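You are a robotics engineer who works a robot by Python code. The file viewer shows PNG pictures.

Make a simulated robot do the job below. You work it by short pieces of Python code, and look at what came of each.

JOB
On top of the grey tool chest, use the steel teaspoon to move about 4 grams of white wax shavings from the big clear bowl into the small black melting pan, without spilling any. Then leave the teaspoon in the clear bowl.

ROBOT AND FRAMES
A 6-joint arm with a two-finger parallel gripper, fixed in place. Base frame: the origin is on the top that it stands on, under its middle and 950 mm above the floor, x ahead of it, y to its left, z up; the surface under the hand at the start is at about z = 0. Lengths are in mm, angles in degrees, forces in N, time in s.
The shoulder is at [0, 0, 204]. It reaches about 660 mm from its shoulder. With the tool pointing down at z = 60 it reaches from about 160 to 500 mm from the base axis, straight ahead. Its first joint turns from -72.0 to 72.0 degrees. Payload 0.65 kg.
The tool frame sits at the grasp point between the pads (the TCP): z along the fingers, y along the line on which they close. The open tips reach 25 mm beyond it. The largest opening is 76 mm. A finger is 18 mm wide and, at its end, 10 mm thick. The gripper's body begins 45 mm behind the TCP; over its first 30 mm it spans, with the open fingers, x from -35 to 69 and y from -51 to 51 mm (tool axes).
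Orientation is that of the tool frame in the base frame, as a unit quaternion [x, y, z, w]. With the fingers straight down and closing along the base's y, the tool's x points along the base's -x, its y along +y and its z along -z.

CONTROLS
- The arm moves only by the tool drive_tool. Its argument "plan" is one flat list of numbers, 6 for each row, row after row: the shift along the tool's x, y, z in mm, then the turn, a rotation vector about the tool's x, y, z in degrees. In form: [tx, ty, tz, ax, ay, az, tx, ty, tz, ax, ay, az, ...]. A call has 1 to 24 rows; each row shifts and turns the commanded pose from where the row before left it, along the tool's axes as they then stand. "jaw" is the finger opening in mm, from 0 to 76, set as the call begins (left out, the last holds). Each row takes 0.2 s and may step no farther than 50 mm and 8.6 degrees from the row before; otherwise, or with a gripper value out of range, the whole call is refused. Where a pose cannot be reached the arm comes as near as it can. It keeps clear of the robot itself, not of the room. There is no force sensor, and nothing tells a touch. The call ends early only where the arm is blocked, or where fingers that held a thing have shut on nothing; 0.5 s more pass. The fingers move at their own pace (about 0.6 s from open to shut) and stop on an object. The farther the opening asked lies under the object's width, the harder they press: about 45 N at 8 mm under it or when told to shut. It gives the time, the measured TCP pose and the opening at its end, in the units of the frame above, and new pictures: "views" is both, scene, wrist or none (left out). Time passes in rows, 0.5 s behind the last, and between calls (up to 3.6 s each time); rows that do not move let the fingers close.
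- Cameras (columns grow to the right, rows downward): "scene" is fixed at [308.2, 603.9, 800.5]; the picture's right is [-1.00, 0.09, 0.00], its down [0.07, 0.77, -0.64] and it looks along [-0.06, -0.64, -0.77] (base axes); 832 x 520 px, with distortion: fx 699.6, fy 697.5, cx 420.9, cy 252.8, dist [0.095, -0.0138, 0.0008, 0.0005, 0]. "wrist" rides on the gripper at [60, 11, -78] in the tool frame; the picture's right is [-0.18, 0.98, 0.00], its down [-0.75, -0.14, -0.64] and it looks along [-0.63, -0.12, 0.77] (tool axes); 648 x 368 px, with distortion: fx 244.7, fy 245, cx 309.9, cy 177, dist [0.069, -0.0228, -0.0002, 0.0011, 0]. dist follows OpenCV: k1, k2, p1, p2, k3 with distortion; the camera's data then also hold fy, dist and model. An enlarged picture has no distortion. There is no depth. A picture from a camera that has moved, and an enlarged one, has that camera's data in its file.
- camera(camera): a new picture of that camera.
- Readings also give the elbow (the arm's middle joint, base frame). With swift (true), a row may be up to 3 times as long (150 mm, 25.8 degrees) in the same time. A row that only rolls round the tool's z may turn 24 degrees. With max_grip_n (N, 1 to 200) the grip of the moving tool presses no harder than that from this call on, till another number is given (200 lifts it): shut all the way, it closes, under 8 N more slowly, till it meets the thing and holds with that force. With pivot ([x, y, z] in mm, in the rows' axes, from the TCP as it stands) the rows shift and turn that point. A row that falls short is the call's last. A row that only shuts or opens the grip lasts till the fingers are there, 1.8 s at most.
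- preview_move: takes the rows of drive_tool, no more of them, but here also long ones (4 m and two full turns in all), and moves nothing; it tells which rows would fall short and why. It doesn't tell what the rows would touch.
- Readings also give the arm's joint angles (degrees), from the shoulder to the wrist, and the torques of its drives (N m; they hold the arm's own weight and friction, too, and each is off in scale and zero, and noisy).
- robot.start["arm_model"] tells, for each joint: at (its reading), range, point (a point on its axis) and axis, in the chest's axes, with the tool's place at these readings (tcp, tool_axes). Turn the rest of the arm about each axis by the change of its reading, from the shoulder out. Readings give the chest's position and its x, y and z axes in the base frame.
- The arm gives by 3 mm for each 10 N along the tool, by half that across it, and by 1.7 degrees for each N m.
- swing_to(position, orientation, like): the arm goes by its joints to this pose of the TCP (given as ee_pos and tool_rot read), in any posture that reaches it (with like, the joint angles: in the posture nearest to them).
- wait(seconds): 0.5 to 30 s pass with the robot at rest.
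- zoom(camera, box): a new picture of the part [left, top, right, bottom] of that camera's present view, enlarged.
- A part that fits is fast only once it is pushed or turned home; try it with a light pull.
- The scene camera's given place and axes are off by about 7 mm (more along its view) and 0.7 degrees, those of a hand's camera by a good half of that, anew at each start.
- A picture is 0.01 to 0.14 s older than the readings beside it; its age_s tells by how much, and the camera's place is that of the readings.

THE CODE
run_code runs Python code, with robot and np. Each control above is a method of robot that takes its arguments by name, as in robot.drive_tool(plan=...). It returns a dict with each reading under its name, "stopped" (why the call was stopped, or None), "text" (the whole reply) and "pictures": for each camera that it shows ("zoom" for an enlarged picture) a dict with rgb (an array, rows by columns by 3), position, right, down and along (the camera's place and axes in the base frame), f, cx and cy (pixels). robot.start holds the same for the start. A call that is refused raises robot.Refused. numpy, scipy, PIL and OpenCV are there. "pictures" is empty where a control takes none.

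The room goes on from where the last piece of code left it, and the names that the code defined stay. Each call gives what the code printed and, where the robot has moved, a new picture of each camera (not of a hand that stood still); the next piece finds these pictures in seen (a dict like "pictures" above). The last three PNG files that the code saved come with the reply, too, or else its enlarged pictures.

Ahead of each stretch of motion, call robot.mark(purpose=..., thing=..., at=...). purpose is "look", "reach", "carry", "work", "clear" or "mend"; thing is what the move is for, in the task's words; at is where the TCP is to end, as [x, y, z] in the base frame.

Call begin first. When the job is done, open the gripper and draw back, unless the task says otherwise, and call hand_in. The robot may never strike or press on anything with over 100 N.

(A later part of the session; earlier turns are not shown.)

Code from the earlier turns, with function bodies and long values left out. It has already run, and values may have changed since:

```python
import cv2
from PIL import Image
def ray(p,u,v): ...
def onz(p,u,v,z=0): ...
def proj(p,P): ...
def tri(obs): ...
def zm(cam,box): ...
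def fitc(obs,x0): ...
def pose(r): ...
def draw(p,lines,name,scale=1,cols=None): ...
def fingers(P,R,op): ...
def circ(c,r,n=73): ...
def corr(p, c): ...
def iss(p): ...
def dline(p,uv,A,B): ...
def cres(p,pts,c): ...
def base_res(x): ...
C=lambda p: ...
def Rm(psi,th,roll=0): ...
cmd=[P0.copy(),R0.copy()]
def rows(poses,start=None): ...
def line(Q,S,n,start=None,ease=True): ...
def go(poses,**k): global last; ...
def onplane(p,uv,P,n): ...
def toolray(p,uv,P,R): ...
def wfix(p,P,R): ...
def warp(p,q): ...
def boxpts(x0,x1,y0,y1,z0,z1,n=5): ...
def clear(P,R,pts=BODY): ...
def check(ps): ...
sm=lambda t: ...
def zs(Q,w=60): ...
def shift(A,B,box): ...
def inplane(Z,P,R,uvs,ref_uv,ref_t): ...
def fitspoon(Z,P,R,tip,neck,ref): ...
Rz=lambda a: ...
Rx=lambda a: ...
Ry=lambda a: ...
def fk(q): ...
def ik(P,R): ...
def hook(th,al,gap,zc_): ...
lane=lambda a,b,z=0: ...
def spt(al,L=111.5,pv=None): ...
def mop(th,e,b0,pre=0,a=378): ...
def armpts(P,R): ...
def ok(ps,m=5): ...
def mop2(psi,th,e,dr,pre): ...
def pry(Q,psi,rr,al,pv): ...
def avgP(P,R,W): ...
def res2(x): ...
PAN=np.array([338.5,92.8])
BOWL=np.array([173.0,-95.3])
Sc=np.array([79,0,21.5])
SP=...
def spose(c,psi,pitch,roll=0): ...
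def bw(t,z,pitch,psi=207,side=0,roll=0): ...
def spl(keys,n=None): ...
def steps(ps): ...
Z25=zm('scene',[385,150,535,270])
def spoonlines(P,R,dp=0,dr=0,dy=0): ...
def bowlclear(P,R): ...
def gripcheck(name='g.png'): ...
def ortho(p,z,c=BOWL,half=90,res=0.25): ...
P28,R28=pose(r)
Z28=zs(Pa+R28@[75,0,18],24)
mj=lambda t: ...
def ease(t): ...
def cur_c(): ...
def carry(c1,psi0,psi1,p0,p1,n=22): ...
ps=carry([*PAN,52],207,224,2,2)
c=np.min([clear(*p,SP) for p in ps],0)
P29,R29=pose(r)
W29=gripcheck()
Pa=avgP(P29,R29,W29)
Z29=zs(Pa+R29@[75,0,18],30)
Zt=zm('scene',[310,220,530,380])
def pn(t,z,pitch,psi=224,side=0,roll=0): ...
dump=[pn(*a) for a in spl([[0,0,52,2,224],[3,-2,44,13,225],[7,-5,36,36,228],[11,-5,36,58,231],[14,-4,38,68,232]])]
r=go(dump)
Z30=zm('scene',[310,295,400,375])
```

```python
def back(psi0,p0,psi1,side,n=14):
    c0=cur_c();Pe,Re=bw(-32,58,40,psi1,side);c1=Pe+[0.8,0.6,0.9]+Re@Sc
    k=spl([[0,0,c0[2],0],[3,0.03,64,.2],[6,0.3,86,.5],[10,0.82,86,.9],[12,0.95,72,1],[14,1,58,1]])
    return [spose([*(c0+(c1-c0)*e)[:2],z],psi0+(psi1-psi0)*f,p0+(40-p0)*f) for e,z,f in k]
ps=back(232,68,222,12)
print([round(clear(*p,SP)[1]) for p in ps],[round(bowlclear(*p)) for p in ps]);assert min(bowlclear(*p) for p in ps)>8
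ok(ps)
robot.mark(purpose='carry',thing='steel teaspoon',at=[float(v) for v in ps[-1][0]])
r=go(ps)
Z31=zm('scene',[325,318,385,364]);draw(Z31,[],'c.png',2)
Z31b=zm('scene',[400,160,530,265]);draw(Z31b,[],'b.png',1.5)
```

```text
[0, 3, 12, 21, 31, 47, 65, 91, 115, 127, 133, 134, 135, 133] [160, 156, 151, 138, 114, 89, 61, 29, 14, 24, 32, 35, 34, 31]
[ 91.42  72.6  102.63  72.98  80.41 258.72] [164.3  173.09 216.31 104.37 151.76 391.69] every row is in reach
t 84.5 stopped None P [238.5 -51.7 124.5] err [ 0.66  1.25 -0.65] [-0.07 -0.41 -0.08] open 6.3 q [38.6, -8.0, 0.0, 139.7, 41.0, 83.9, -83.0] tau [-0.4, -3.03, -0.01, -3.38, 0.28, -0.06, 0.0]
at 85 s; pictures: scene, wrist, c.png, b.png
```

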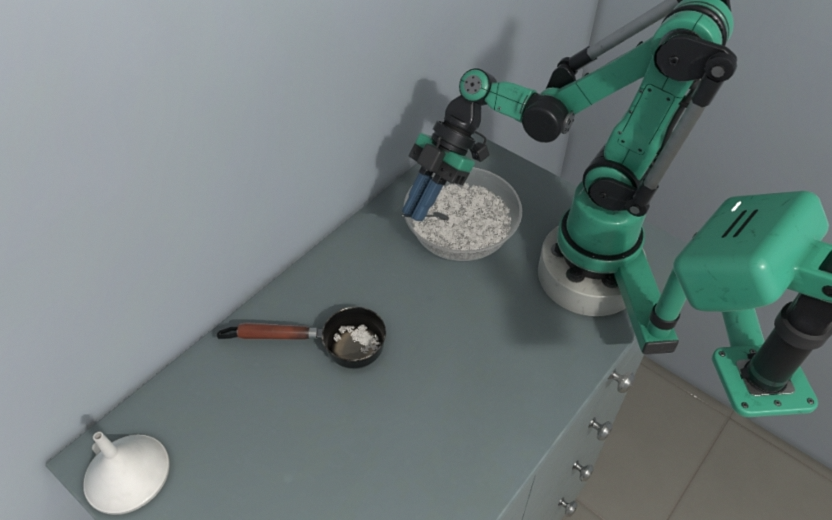

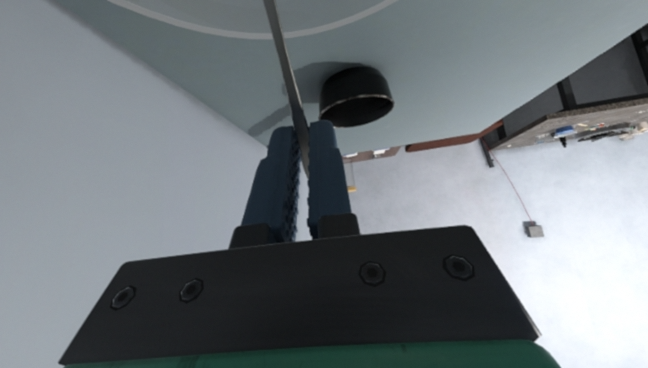

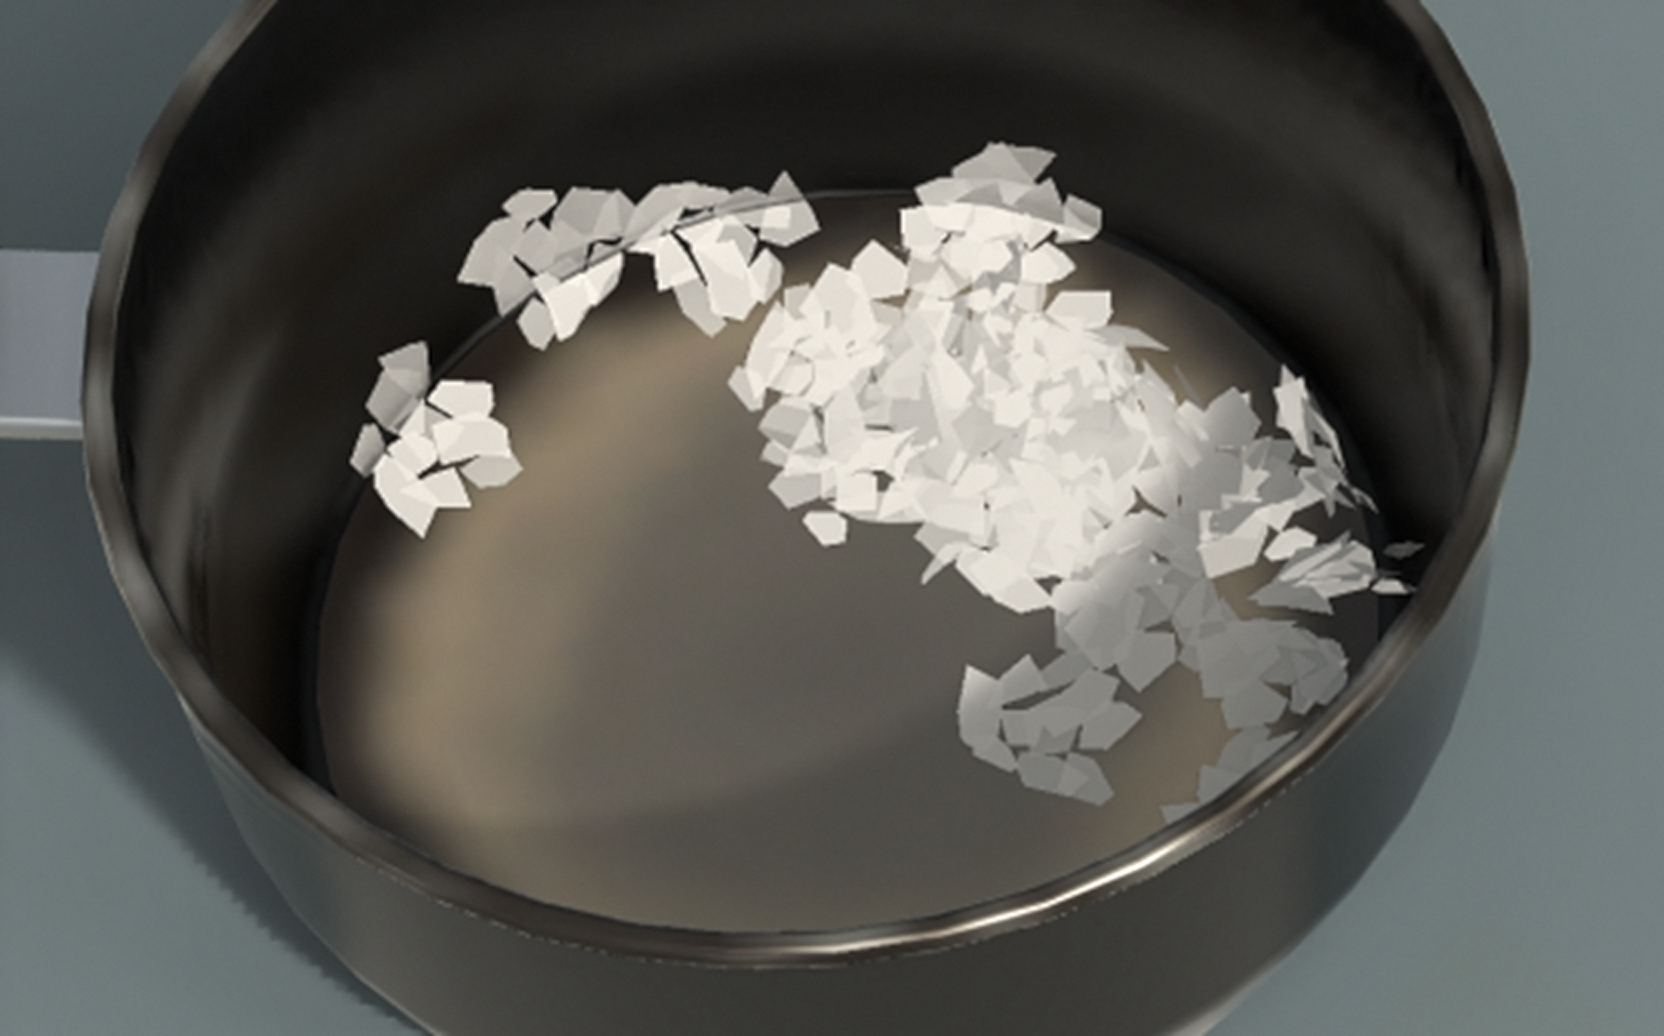

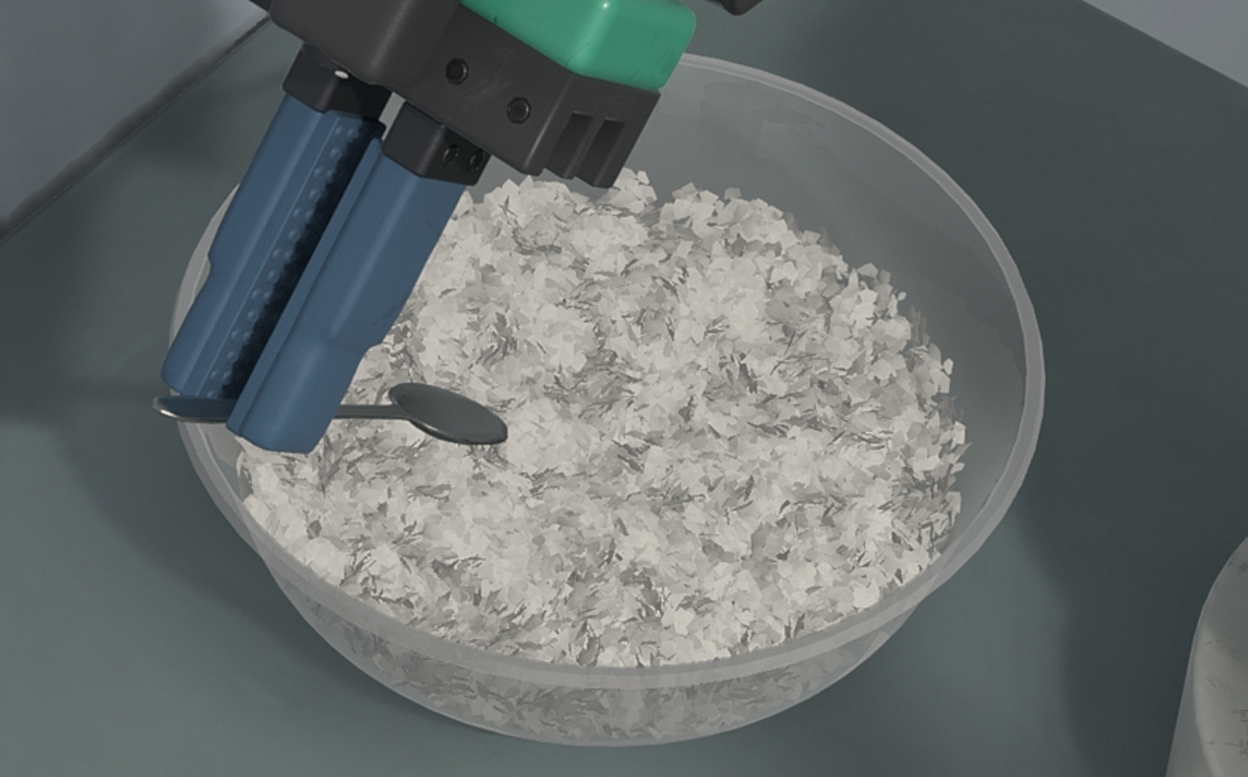

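```python
def tocam(Z,P,R):
    p=C(Z);q=dict(p);q['position']=R.T@(p['position']-P)
    for k in('right','down','along'): q[k]=R.T@p[k]
    return q
def anchor(q,uv,pt):
    o=np.array(uv)/1.5-proj(q,np.array(pt,float))[0];q=dict(q);q['cx']+=o[0];q['cy']+=o[1];return q
A=anchor(tocam(Z28,P28,R28),(466,524),(62,3,22));B=anchor(tocam(Z29,P29,R29),(505,572),(62,3,22))
print(ray(A,416,259)[1],ray(B,416,259)[1])
for a,b in [((798,266),(790,251)),((476,253),(452,303)),((983,308),(954,220)),((351,423),(365,482)),((434,455),(460,518)),((712,135),(670,130)),((568,120),(512,145)),((948,243),(905,170)),((678,203),(632,177)),((597,503),(625,530)),((735,503),(750,487)),((808,187),(780,177))]:
    print(a,*tri([(A,a[0]/1.5,a[1]/1.5),(B,b[0]/1.5,b[1]/1.5)]))
def orth2(p,z):
    xx,yy=np.meshgrid(np.arange(52,106,.08),np.arange(-28,22,.08))
    uv=proj(p,np.stack([xx.ravel(),yy.ravel(),np.full(xx.size,z)],1)).astype(np.float32).reshape(*xx.shape,2)
    return cv2.remap(p['rgb'],uv[...,0],uv[...,1],cv2.INTER_CUBIC)
Image.fromarray(np.hstack([orth2(A,21.5),orth2(B,21.5)])).save('a.png')
zz=np.arange(2,30,1.);sc=[]
for z in zz:
    a,b=[cv2.cvtColor(orth2(p,z),cv2.COLOR_RGB2GRAY).astype(np.float32) for p in (A,B)]
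    a,b=[cv2.GaussianBlur(k,(0,0),1)-cv2.GaussianBlur(k,(0,0),6) for k in (a,b)]
    G_=lambda k:cv2.GaussianBlur(k,(0,0),22)
    sc.append(G_(a*b)/np.sqrt(G_(a*a)*G_(b*b)+1))
sc=np.array(sc);h=21.5-zz[sc.argmax(0)]
print(h[200:501:37,100:600:37].round(0));print(sc.max(0)[200:501:37,100:600:37].round(1))
```

```text
[ 0.48 -0.56  0.68] [ 0.4  -0.43  0.81]
(798, 266) [83.52  5.79  8.57] [0.5985550085650215, 0.5985550085650392]
(476, 253) [69.52 -8.45 12.6 ] [0.04334034826668924, 0.04334034826676823]
(983, 308) [96.55  7.54 16.57] [0.10473134943030642, 0.1047313494302676]
(351, 423) [61.52 -8.54 22.99] [0.059014021728872997, 0.059014021728844006]
(434, 455) [61.29  0.03 18.47] [0.010984365805533951, 0.010984365805469121]
(712, 135) [84.6  -5.17  7.2 ] [0.45278649820470085, 0.45278649820473943]
(568, 120) [ 78.45 -12.06   8.69] [0.016824657583659433, 0.0168246575835852]
(948, 243) [95.61  4.45 13.29] [0.04244215807386223, 0.042442158073888105]
(678, 203) [85.63 -9.28 16.5 ] [0.0140734767026285, 0.014073476702615143]
(597, 503) [67.75  7.79 19.04] [0.12000876700910296, 0.12000876700920335]
(735, 503) [76.29 10.18 21.08] [0.29891372921178083, 0.29891372921172693]
(808, 187) [85.18  3.62  4.66] [0.5072295490186663, 0.5072295490186751]
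[[-0. -0.  8.  8.  8. -0.  6.  6.  6.  6. 14. 14. 14.  6.]
 [-0. -0.  8.  8.  8.  6.  6.  6.  6.  6. -2. 14. 14. 12.]
 [-0.  0.  8.  8.  8.  8.  4.  4. 16.  6. 10.  4. 14. 12.]
 [18. 16.  4.  8. 12.  4.  4. -2.  6. 10. 12. 12.  6.  6.]
 [ 2. 16.  4.  2.  4.  6.  0.  0.  6. -8.  4. -4.  6.  6.]
 [ 4.  4.  4.  2.  0.  0.  2.  0.  0. -8.  2.  6.  6.  6.]
 [-0. -0.  2. -0.  0.  0.  2.  2.  0.  4.  4.  6.  6.  6.]
 [ 0.  0. -0. -0. -0. -0.  2.  2.  4.  4.  4.  6.  6.  6.]
 [ 6.  0. -0. -0. -0. -0.  4.  2.  4.  4.  4.  6.  6.  6.]]
[[0.1 0.3 0.5 0.8 0.3 0.3 0.2 0.5 0.7 0.7 0.3 0.4 0.3 0.5]
 [0.5 0.5 0.8 0.9 0.5 0.2 0.3 0.5 0.5 0.4 0.2 0.6 0.7 0.5]
 [0.5 0.3 0.6 0.8 0.4 0.1 0.3 0.4 0.3 0.2 0.2 0.3 0.5 0.6]
 [0.2 0.5 0.4 0.5 0.1 0.2 0.2 0.2 0.1 0.1 0.2 0.3 0.4 0.6]
 [0.3 0.4 0.3 0.2 0.2 0.2 0.2 0.2 0.1 0.1 0.1 0.2 0.7 0.8]
 [0.7 0.6 0.5 0.2 0.3 0.2 0.3 0.4 0.2 0.2 0.3 0.2 0.6 0.6]
 [0.4 0.5 0.6 0.4 0.5 0.5 0.5 0.5 0.3 0.3 0.5 0.5 0.8 0.8]
 [0.2 0.4 0.6 0.7 0.7 0.6 0.6 0.4 0.2 0.3 0.3 0.4 0.7 0.9]
 [0.1 0.3 0.5 0.7 0.7 0.6 0.6 0.4 0.3 0.4 0.3 0.4 0.8 0.7]]
at 85 s; pictures: a.png
```

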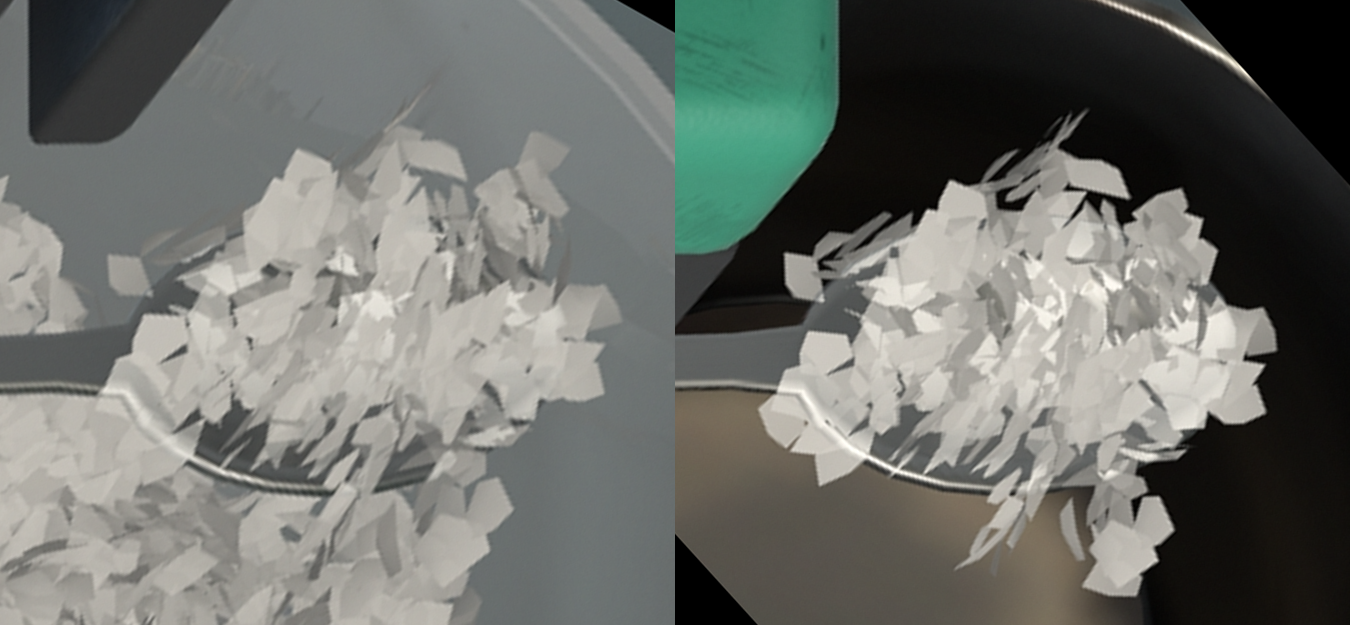

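```python
def scoop(psi,side,dz=0,dt=0):
    keys=[[0,-32,58,40],[2,-21,46,40],[6,-2+dt,34+dz,39],[10,16+dt,27+dz,32],[13,29+dt,24.5+dz,23],[16,36+dt,26+dz,15],[20,38+dt,34,8],[24,37+dt,46,4]]
    a=[bw(*k,psi,side) for k in spl(keys)]
    b=[bw(t+dt,z,p,psi,side,ro) for t,z,p,ro in [(36.5,50,3,0),(35,56,2.5,0),(33,62,2,1),(31,66,2,4),(30,68,5,3),(29,70,5,-3),(28,72,1,-4),(27,74,-1.5,0),(25,77,1,1),(23,82,2,0),(21,88,2,0),(20,92,2,0),(19.5,94,2,0)]]
    return a,b
a,b=scoop(222,12)
print([round(bowlclear(*p)) for p in a+b]);assert min(bowlclear(*p) for p in a+b)>3.5;ok(a)
robot.mark(purpose='work',thing='white wax shavings',at=[float(v) for v in b[-1][0]])
r=go(a);assert not r['stopped'] and r['opening']>5.7
r=go(b)
P32,R32=pose(r);W32=gripcheck();Pa=avgP(P32,R32,W32)
Z32b=zs(Pa+R32@[45,0,15],52);draw(C(Z32b),spoonlines(Pa,R32),'b.png',1.5)
Z32=zs(Pa+R32@[75,0,18],24);draw(C(Z32),[],'c.png',1.5)
```

```text
[30, 29, 25, 22, 19, 17, 15, 13, 12, 11, 11, 8, 6, 5, 4, 4, 5, 6, 7, 8, 8, 8, 9, 9, 10, 11, 12, 13, 18, 20, 14, 11, 18, 24, 30, 34, 36]
[105.58 161.5  211.95  50.36  80.65 425.24] [199.13 258.87 302.72 139.81 148.16 465.04] every row is in reach
t 89.8 stopped None P [210.8 -77.3  74.7] err [0.97 0.87 1.3 ] [ 0.01 -0.15 -0.13] open 6.3 q [23.6, 1.4, 0.0, 145.6, 4.7, 87.9, -65.8] tau [0.05, -3.02, -0.02, -2.57, 0.0, 0.02, -0.06]
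t 92.8 stopped None P [224.3 -65.1 118.2] err [ 0.77  0.73 -0.51] [ 0.14 -0.26 -0.24] open 6.3 q [18.2, -9.9, 0.0, 125.7, 2.8, 88.2, -60.5] tau [-0.57, -3.41, -0.04, -3.77, -0.03, -0.03, 0.0]
at 93 s; pictures: scene, wrist, g.png, b.png, c.png
```

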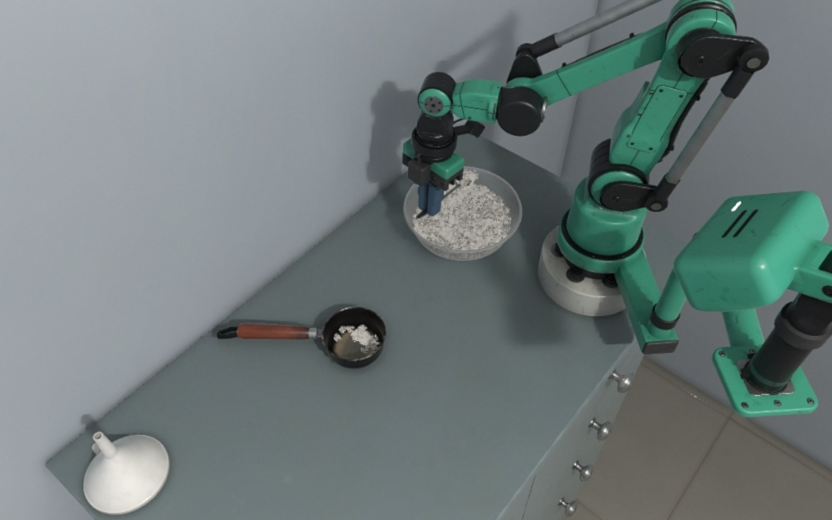

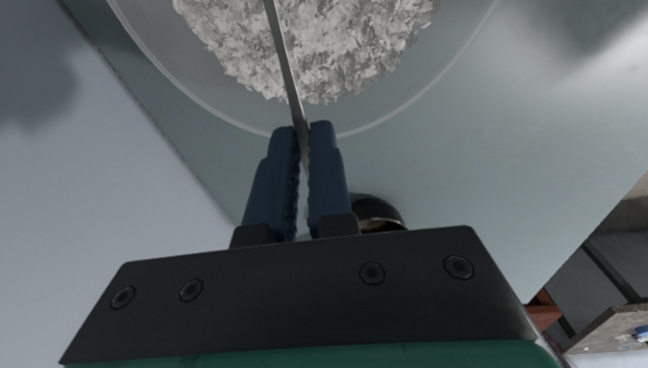

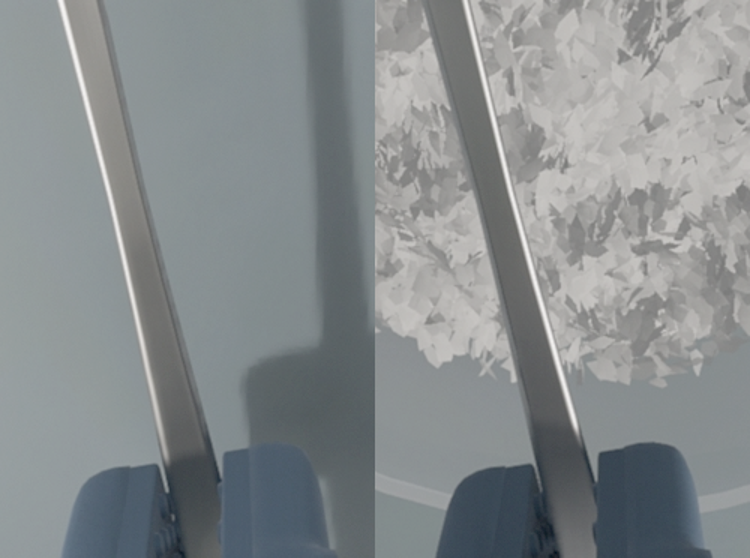

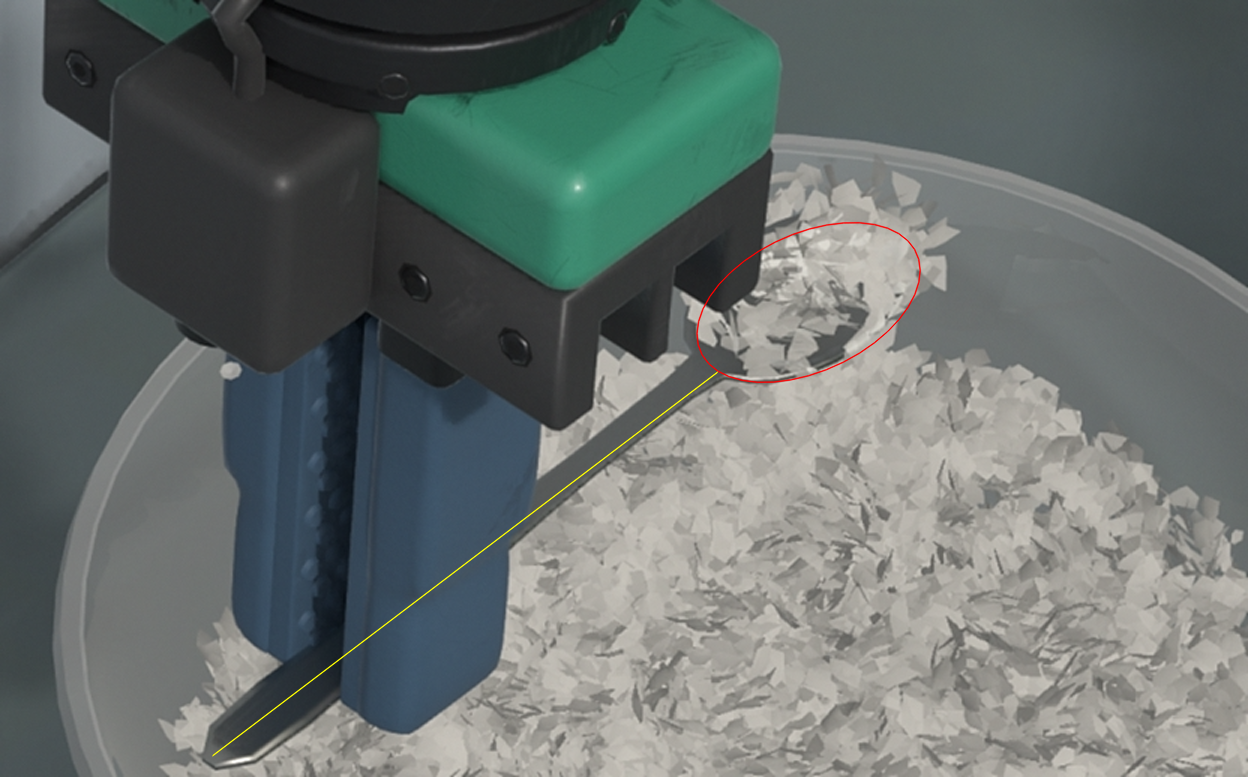

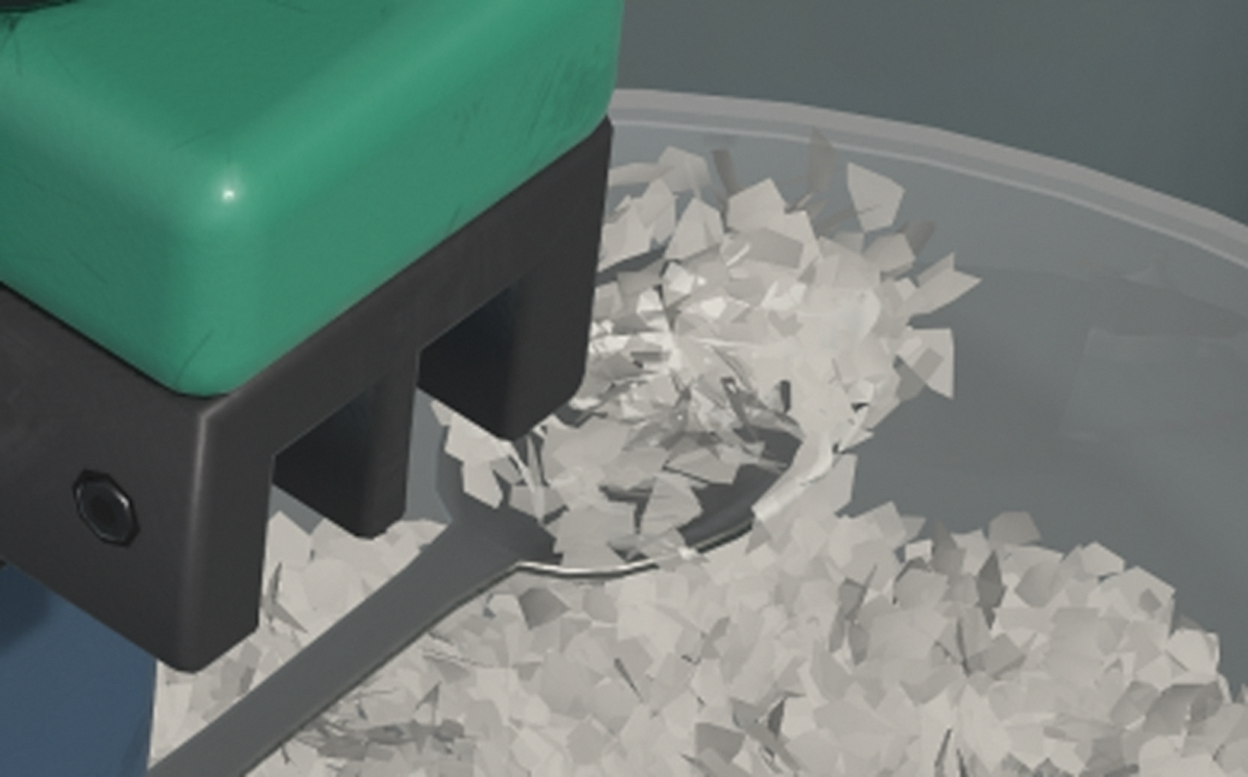

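```python
ps=carry([*PAN,52],222,224,2,2)
c=np.min([clear(*p,SP) for p in ps],0);print(c);assert c.min()>7;ok(ps)
robot.mark(purpose='carry',thing='white wax shavings',at=[float(v) for v in ps[-1][0]])
r=go(ps)
P33,R33=pose(r);W33=gripcheck();Pa=avgP(P33,R33,W33)
Z33=zs(Pa+R33@[75,0,18],30);draw(C(Z33),spoonlines(Pa,R33),'c.png',1.5)
Zt=zm('scene',[310,220,530,380]);draw(Zt,[],'b.png')
```

```text
[ 45.61   9.61  26.86  24.17 118.18 154.71]
[120.7   85.92  82.56 102.23  79.99 142.36] [215.63 179.63 185.69 188.85 144.1  213.33] every row is in reach
t 97.6 stopped None P [395.4 146.9  77.8] err [1.76 0.68 1.09] [ 0.05 -0.19 -0.2 ] open 6.3 q [-19.8, 44.9, 0.0, 120.6, 1.4, 87.1, -24.4] tau [-0.16, -8.12, -0.02, -3.8, -0.03, -0.03, -0.04]
at 98 s; pictures: scene, wrist, g.png, c.png, b.png
```

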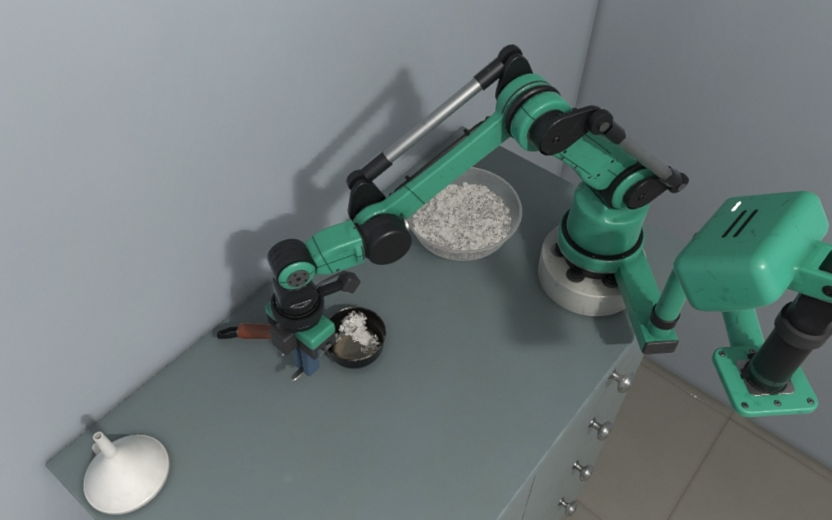

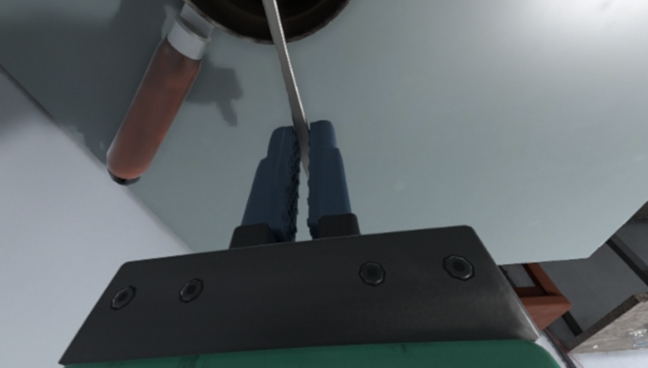

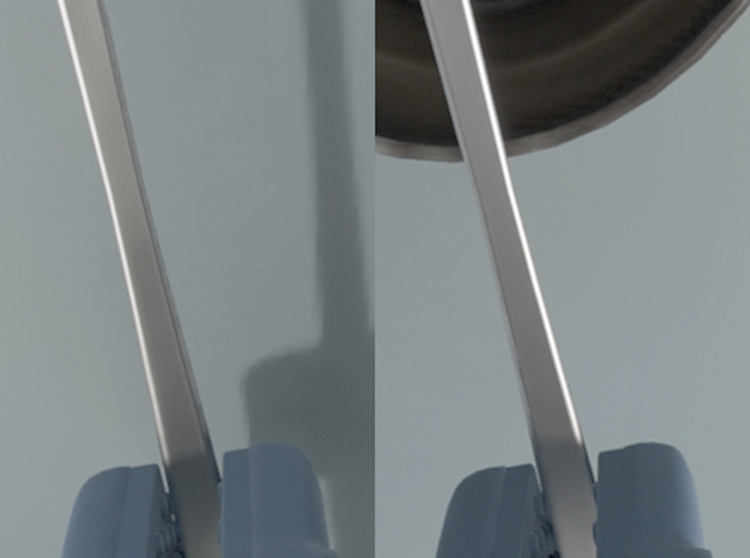

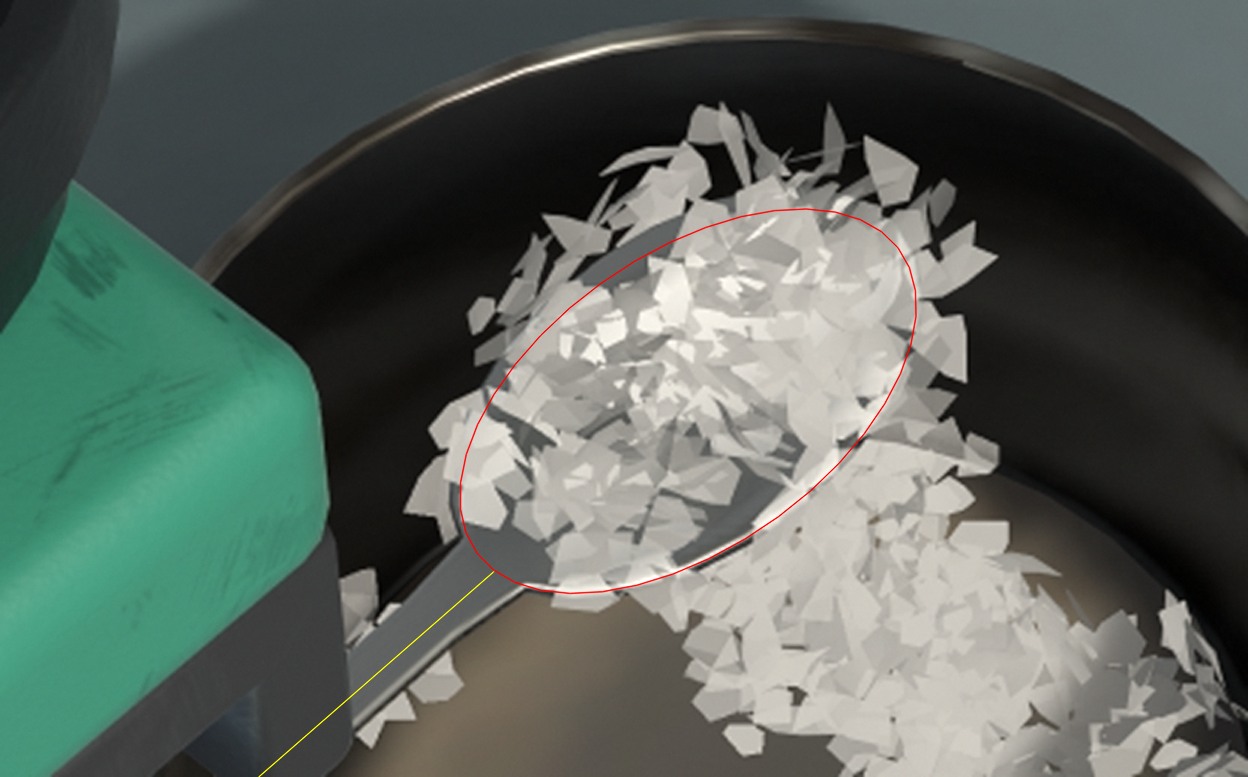

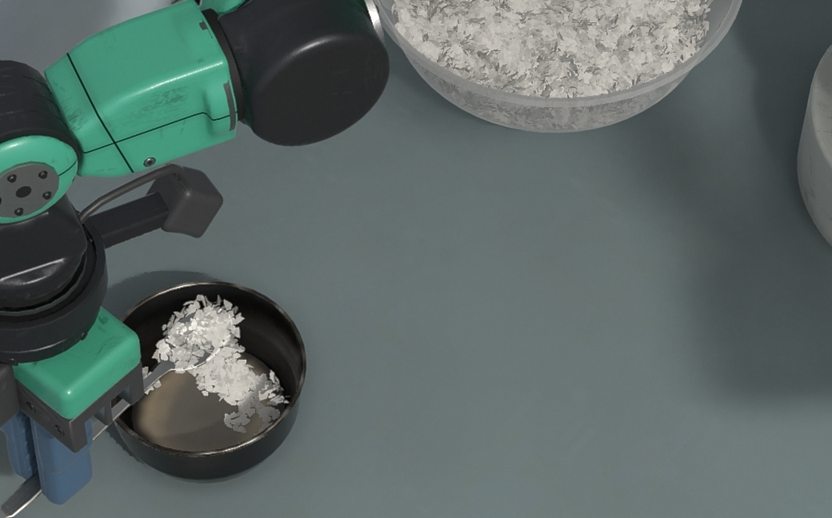

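```python
def panclear(P,R):
    Q=P+np.vstack([SP,[[x,0,24] for x in range(10,62,4)]])@R.T;rad=np.linalg.norm(Q[:,:2]-PAN,axis=1)
    prof=np.array([[0,5],[31,5],[39,35],[42,35]]);pp=np.vstack([np.linspace(a,b,30) for a,b in zip(prof[:-1],prof[1:])])
    return np.hypot(rad[:,None]-pp[:,0],Q[:,2:3]-pp[:,1]).min()
dump=[pn(*a) for a in spl([[0,0,52,2,224,0],[3,-5,43,13,225,1],[7,-16,34,36,228,3],[11,-18,33,58,231,4],[14,-16,36,67,232,4]])]
print([round(panclear(*p)) for p in dump]);assert min(panclear(*p) for p in dump)>5
ok(dump)
robot.mark(purpose='work',thing='white wax shavings',at=[float(v) for v in dump[-1][0]])
r=go(dump)
Z34=zm('scene',[310,295,400,375]);draw(Z34,[],'c.png',1.5)
```

```text
[14, 14, 13, 12, 11, 10, 10, 12, 13, 13, 12, 12, 13, 14]
[ 79.28  56.11  82.06  75.78 102.57 144.91] [151.73 155.63 185.23  91.84 147.11 221.41] every row is in reach
t 100.9 stopped None P [356.4 110.7 116.9] err [-0.25  0.74  0.5 ] [ 0.23 -0.12  0.01] open 6.3 q [2.5, 33.1, 0.0, 164.5, 63.7, 57.2, -75.1] tau [-0.34, -6.13, 0.02, -2.37, 0.35, -0.07, 0.0]
at 101 s; pictures: scene, wrist, c.png
```

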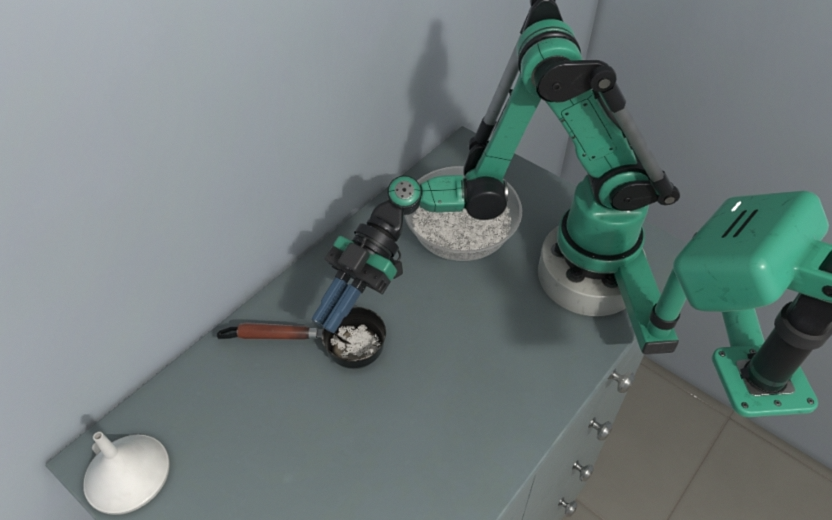

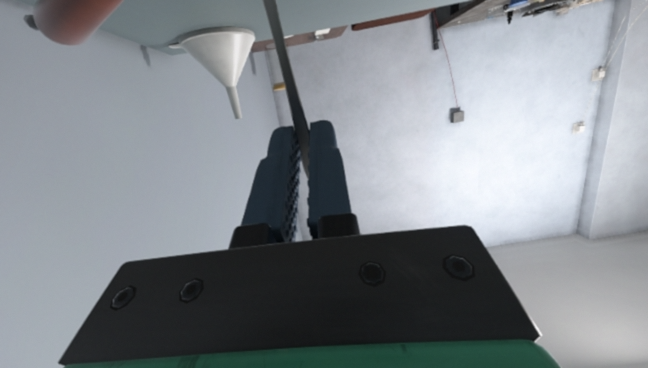

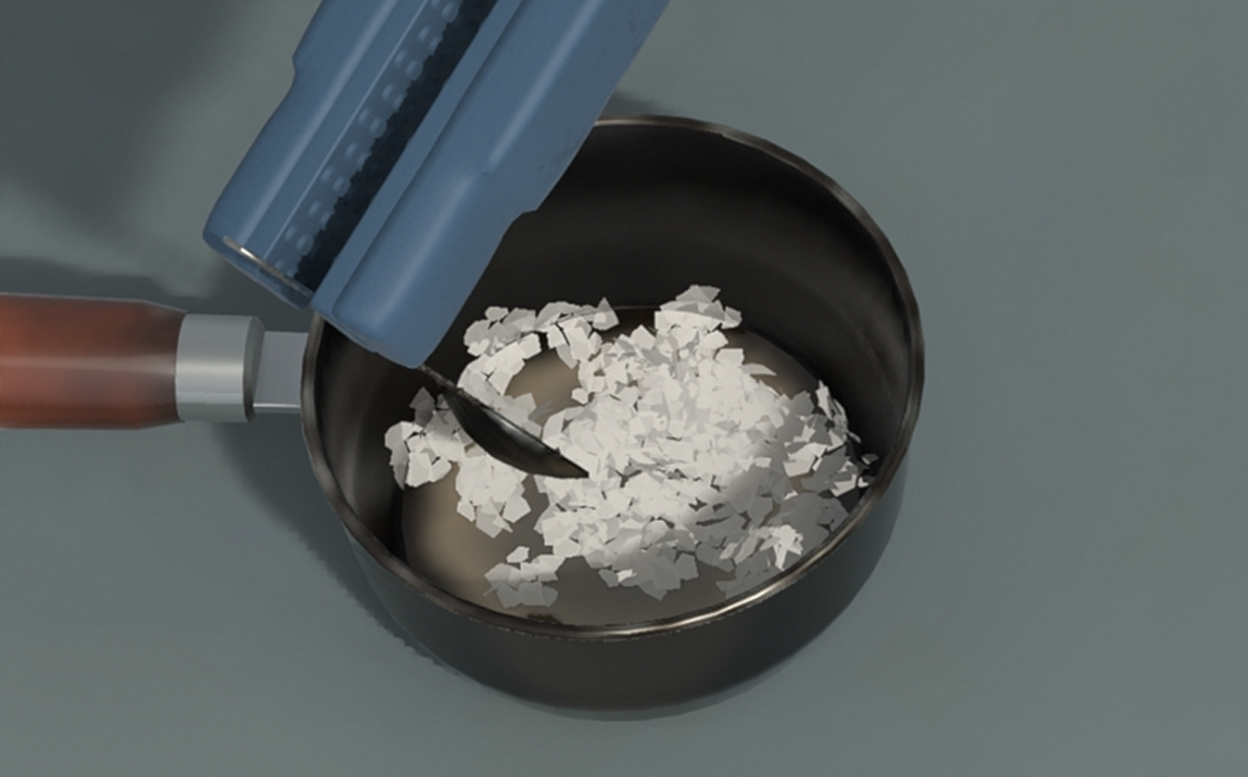

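```python
ps=back(232,67,200,-14)
print([round(panclear(*p)) for p in ps],[round(bowlclear(*p)) for p in ps]);assert min(bowlclear(*p) for p in ps)>8
ok(ps)
robot.mark(purpose='carry',thing='steel teaspoon',at=[float(v) for v in ps[-1][0]])
r=go(ps)
Z35=zm('scene',[325,318,385,364]);draw(Z35,[],'c.png',2)
Z35b=zm('scene',[400,160,530,265]);draw(Z35b,[],'b.png',1.5)
W35=gripcheck()
```

```text
[21, 28, 36, 35, 32, 42, 60, 85, 112, 125, 132, 134, 136, 135] [172, 168, 163, 149, 125, 99, 70, 37, 14, 23, 29, 34, 33, 31]
[ 91.97  66.84  96.61  84.95  86.81 246.39] [165.54 165.97 207.67 105.82 151.29 381.83] every row is in reach
t 104.1 stopped None P [240.  -53.6 126.1] err [-0.25  2.63  0.95] [-0.14 -0.25 -0.12] open 6.3 q [33.5, -23.9, 0.0, 132.8, 35.2, 66.8, -61.0] tau [-0.53, -2.05, -0.04, -3.74, 0.19, -0.2, 0.0]
at 104 s; pictures: scene, wrist, c.png, b.png, g.png
```

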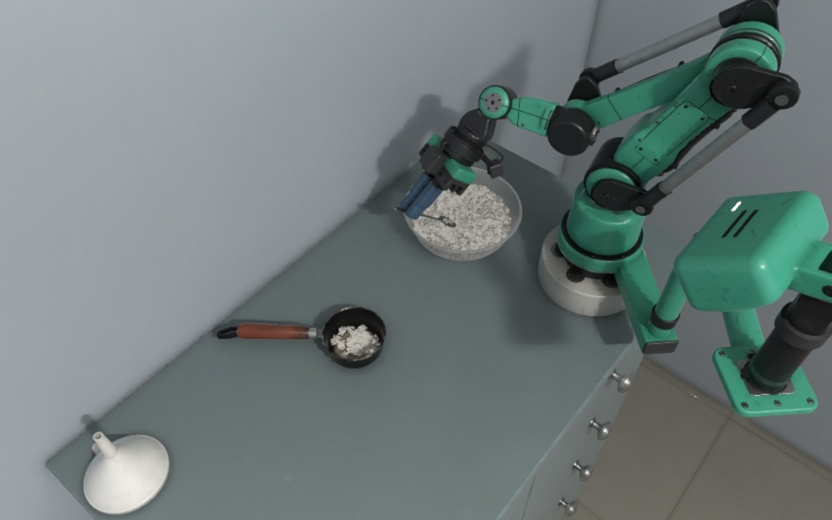

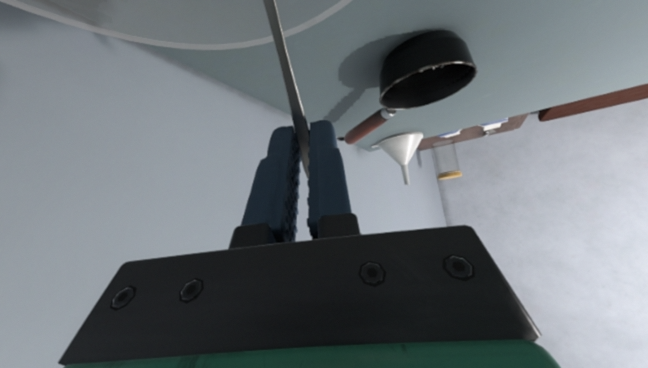

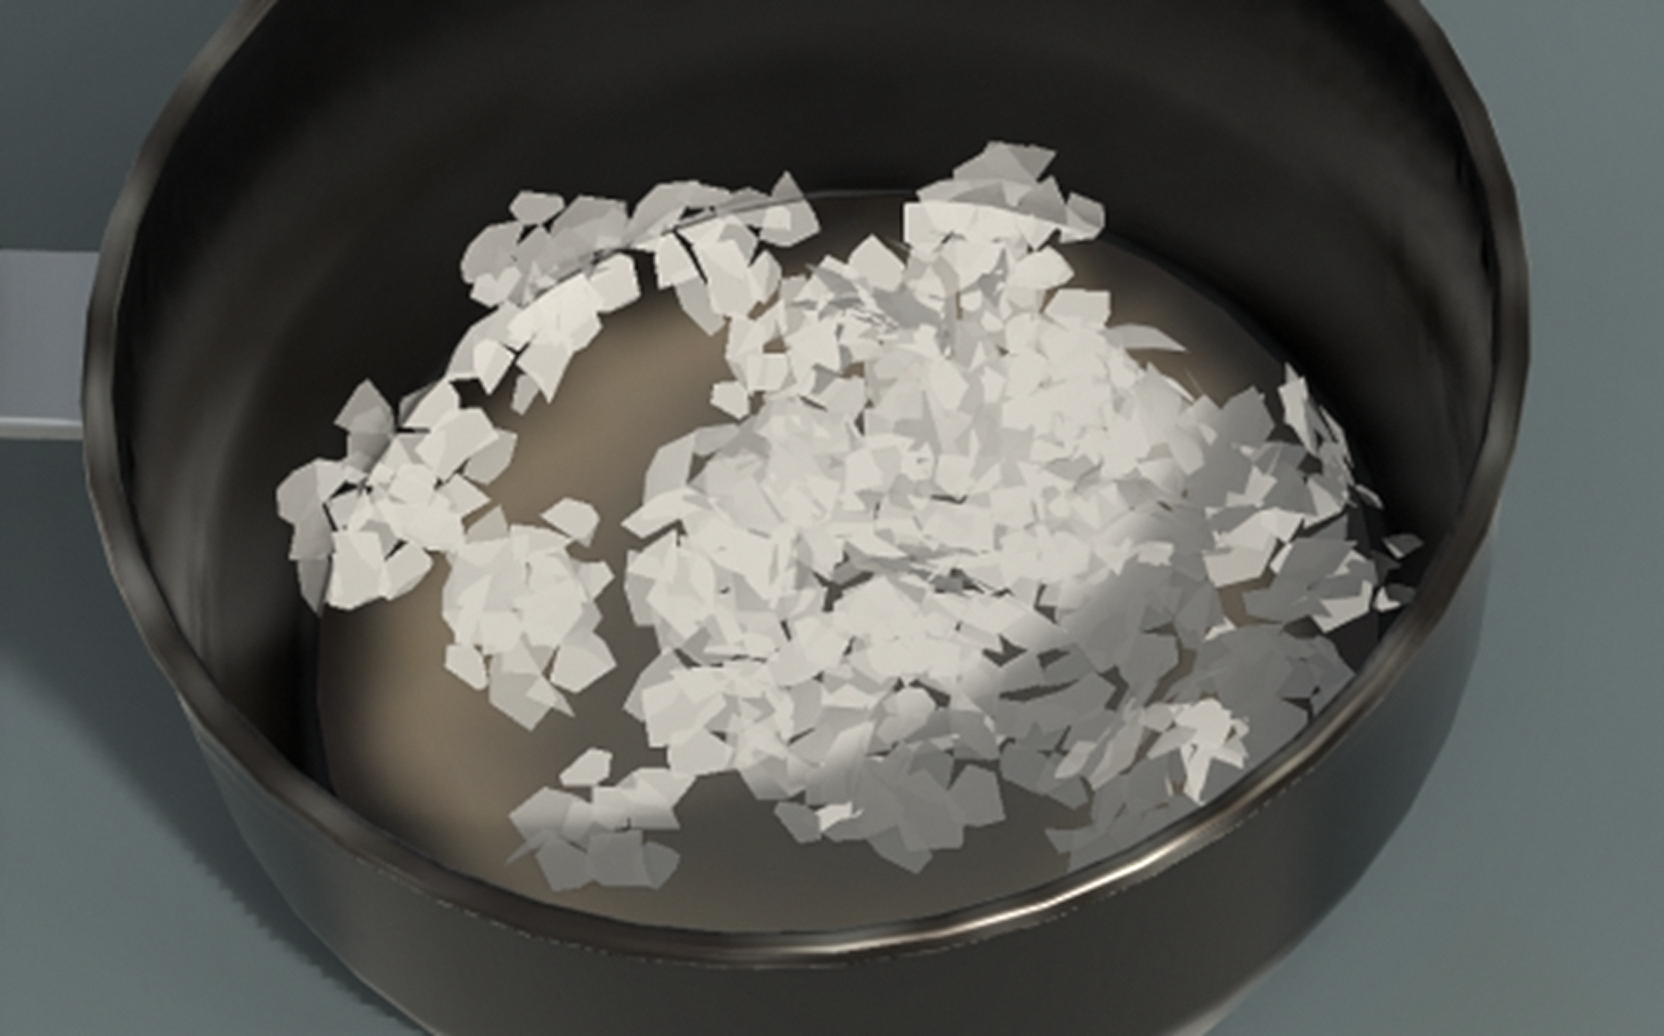

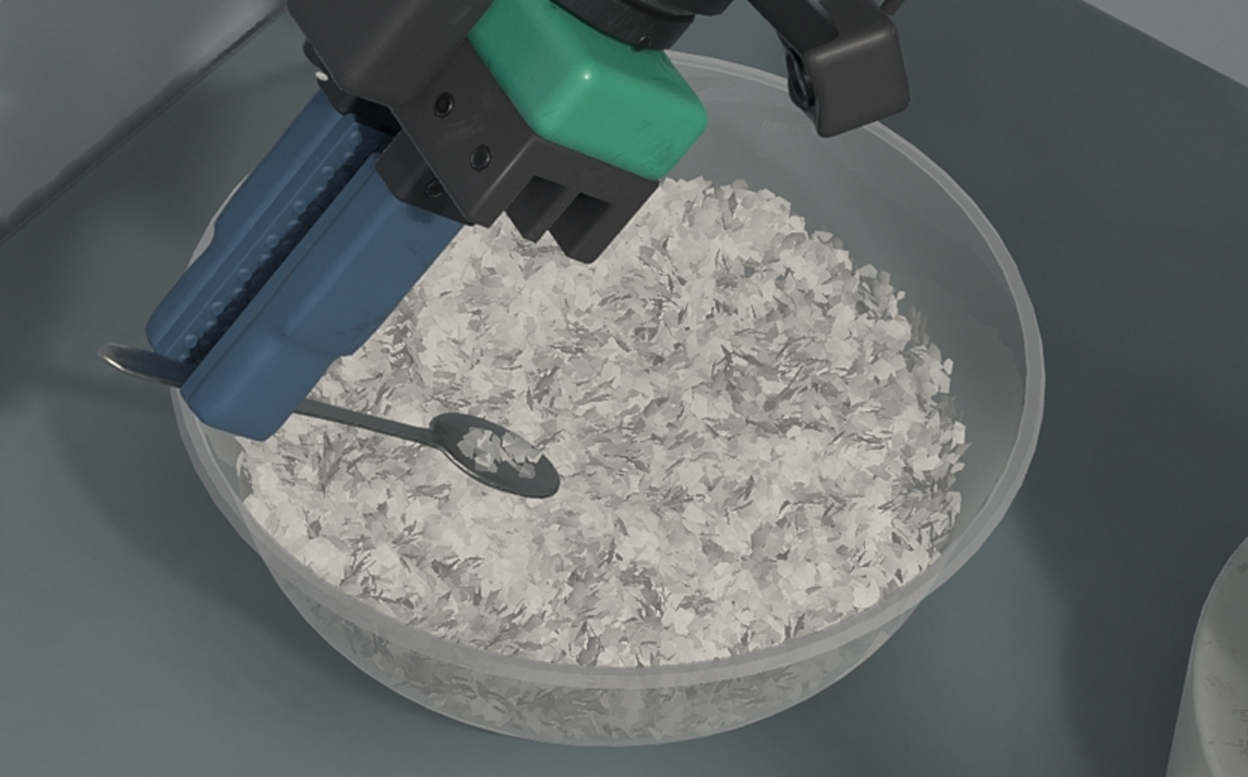

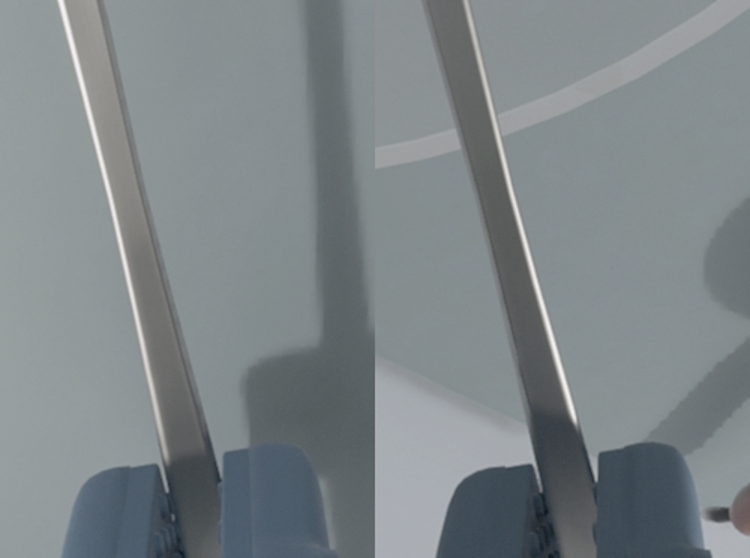

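```python
a,b=scoop(200,-14,-1.5,3)
print([round(bowlclear(*p)) for p in a+b]);assert min(bowlclear(*p) for p in a+b)>2;ok(a)
robot.mark(purpose='work',thing='white wax shavings',at=[float(v) for v in b[-1][0]])
r=go(a);assert not r['stopped'] and r['opening']>5.7
r=go(b)
P36,R36=pose(r);W36=gripcheck();Pa=avgP(P36,R36,W36)
Z36b=zs(Pa+R36@[45,0,15],52);draw(C(Z36b),spoonlines(Pa,R36),'b.png',1.5)
Z36=zs(Pa+R36@[75,0,18],24);draw(C(Z36),[],'c.png',1.5)
```

```text
[30, 29, 24, 21, 18, 15, 13, 12, 11, 10, 8, 5, 3, 2, 1, 1, 1, 2, 4, 5, 7, 9, 11, 11, 12, 14, 15, 15, 20, 21, 16, 13, 19, 25, 30, 34, 36]
Traceback (most recent call last):
  File "code62", line 3, in <module>
    print([round(bowlclear(*p)) for p in a+b]);assert min(bowlclear(*p) for p in a+b)>2;ok(a)
                                                      ^^^^^^^^^^^^^^^^^^^^^^^^^^^^^^^^^
AssertionError
at 104 s; pictures: none, as the robot has not moved
```

```python
print([(z,round(np.linalg.norm(onz(C(Z25),640/1.5,717/1.5,z)[:2]-BOWL))) for z in (0,5,10,17,25,35)])
a,b=scoop(200,-14,-0.5,0)
print([round(bowlclear(*p)) for p in a+b]);assert min(bowlclear(*p) for p in a+b)>2.5;ok(a)
robot.mark(purpose='work',thing='white wax shavings',at=[float(v) for v in b[-1][0]])
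r=go(a);assert not r['stopped'] and r['opening']>5.7
r=go(b)
P36,R36=pose(r);W36=gripcheck();Pa=avgP(P36,R36,W36)
Z36b=zs(Pa+R36@[45,0,15],52);draw(C(Z36b),spoonlines(Pa,R36),'b.png',1.5)
Z36=zs(Pa+R36@[75,0,18],24);draw(C(Z36),[],'c.png',1.5)
```

```text
[(0, 53), (5, 57), (10, 61), (17, 67), (25, 73), (35, 82)]
[30, 29, 25, 21, 19, 16, 14, 13, 12, 11, 10, 7, 5, 4, 4, 4, 4, 5, 6, 8, 8, 8, 8, 9, 10, 11, 12, 13, 18, 19, 14, 11, 18, 24, 30, 34, 36]
[105.14 154.94 204.63  49.24  89.15 419.06] [198.62 257.16 302.41 142.78 162.12 465.16] would fall short: row 4, 5, 6, 7 (row 4: the arm would meet the robot's body; short by 6.0 mm and 0.0 degrees; another posture of the arm reaches the last pose)
Traceback (most recent call last):
  File "code63", line 4, in <module>
    print([round(bowlclear(*p)) for p in a+b]);assert min(bowlclear(*p) for p in a+b)>2.5;ok(a)
                                                                                          ~~^^^
  File "code32", line 15, in ok
    c=np.min([clear(*p) for p in ps],0);c2=np.min([clear(O3,I3,armpts(*p)) for p in ps],0);t=robot.preview_move(plan=rows(ps))['text'];print(c,c2,t);assert min(c.min(),c2.min())>m and t.startswith('every')
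                                                                                                                                                            ^^^^^^^^^^^^^^^^^^^^^^^^^^^^^^^^^^^^^^^^^^^^^^^^^
AssertionError
at 104 s; pictures: scene, wrist
```

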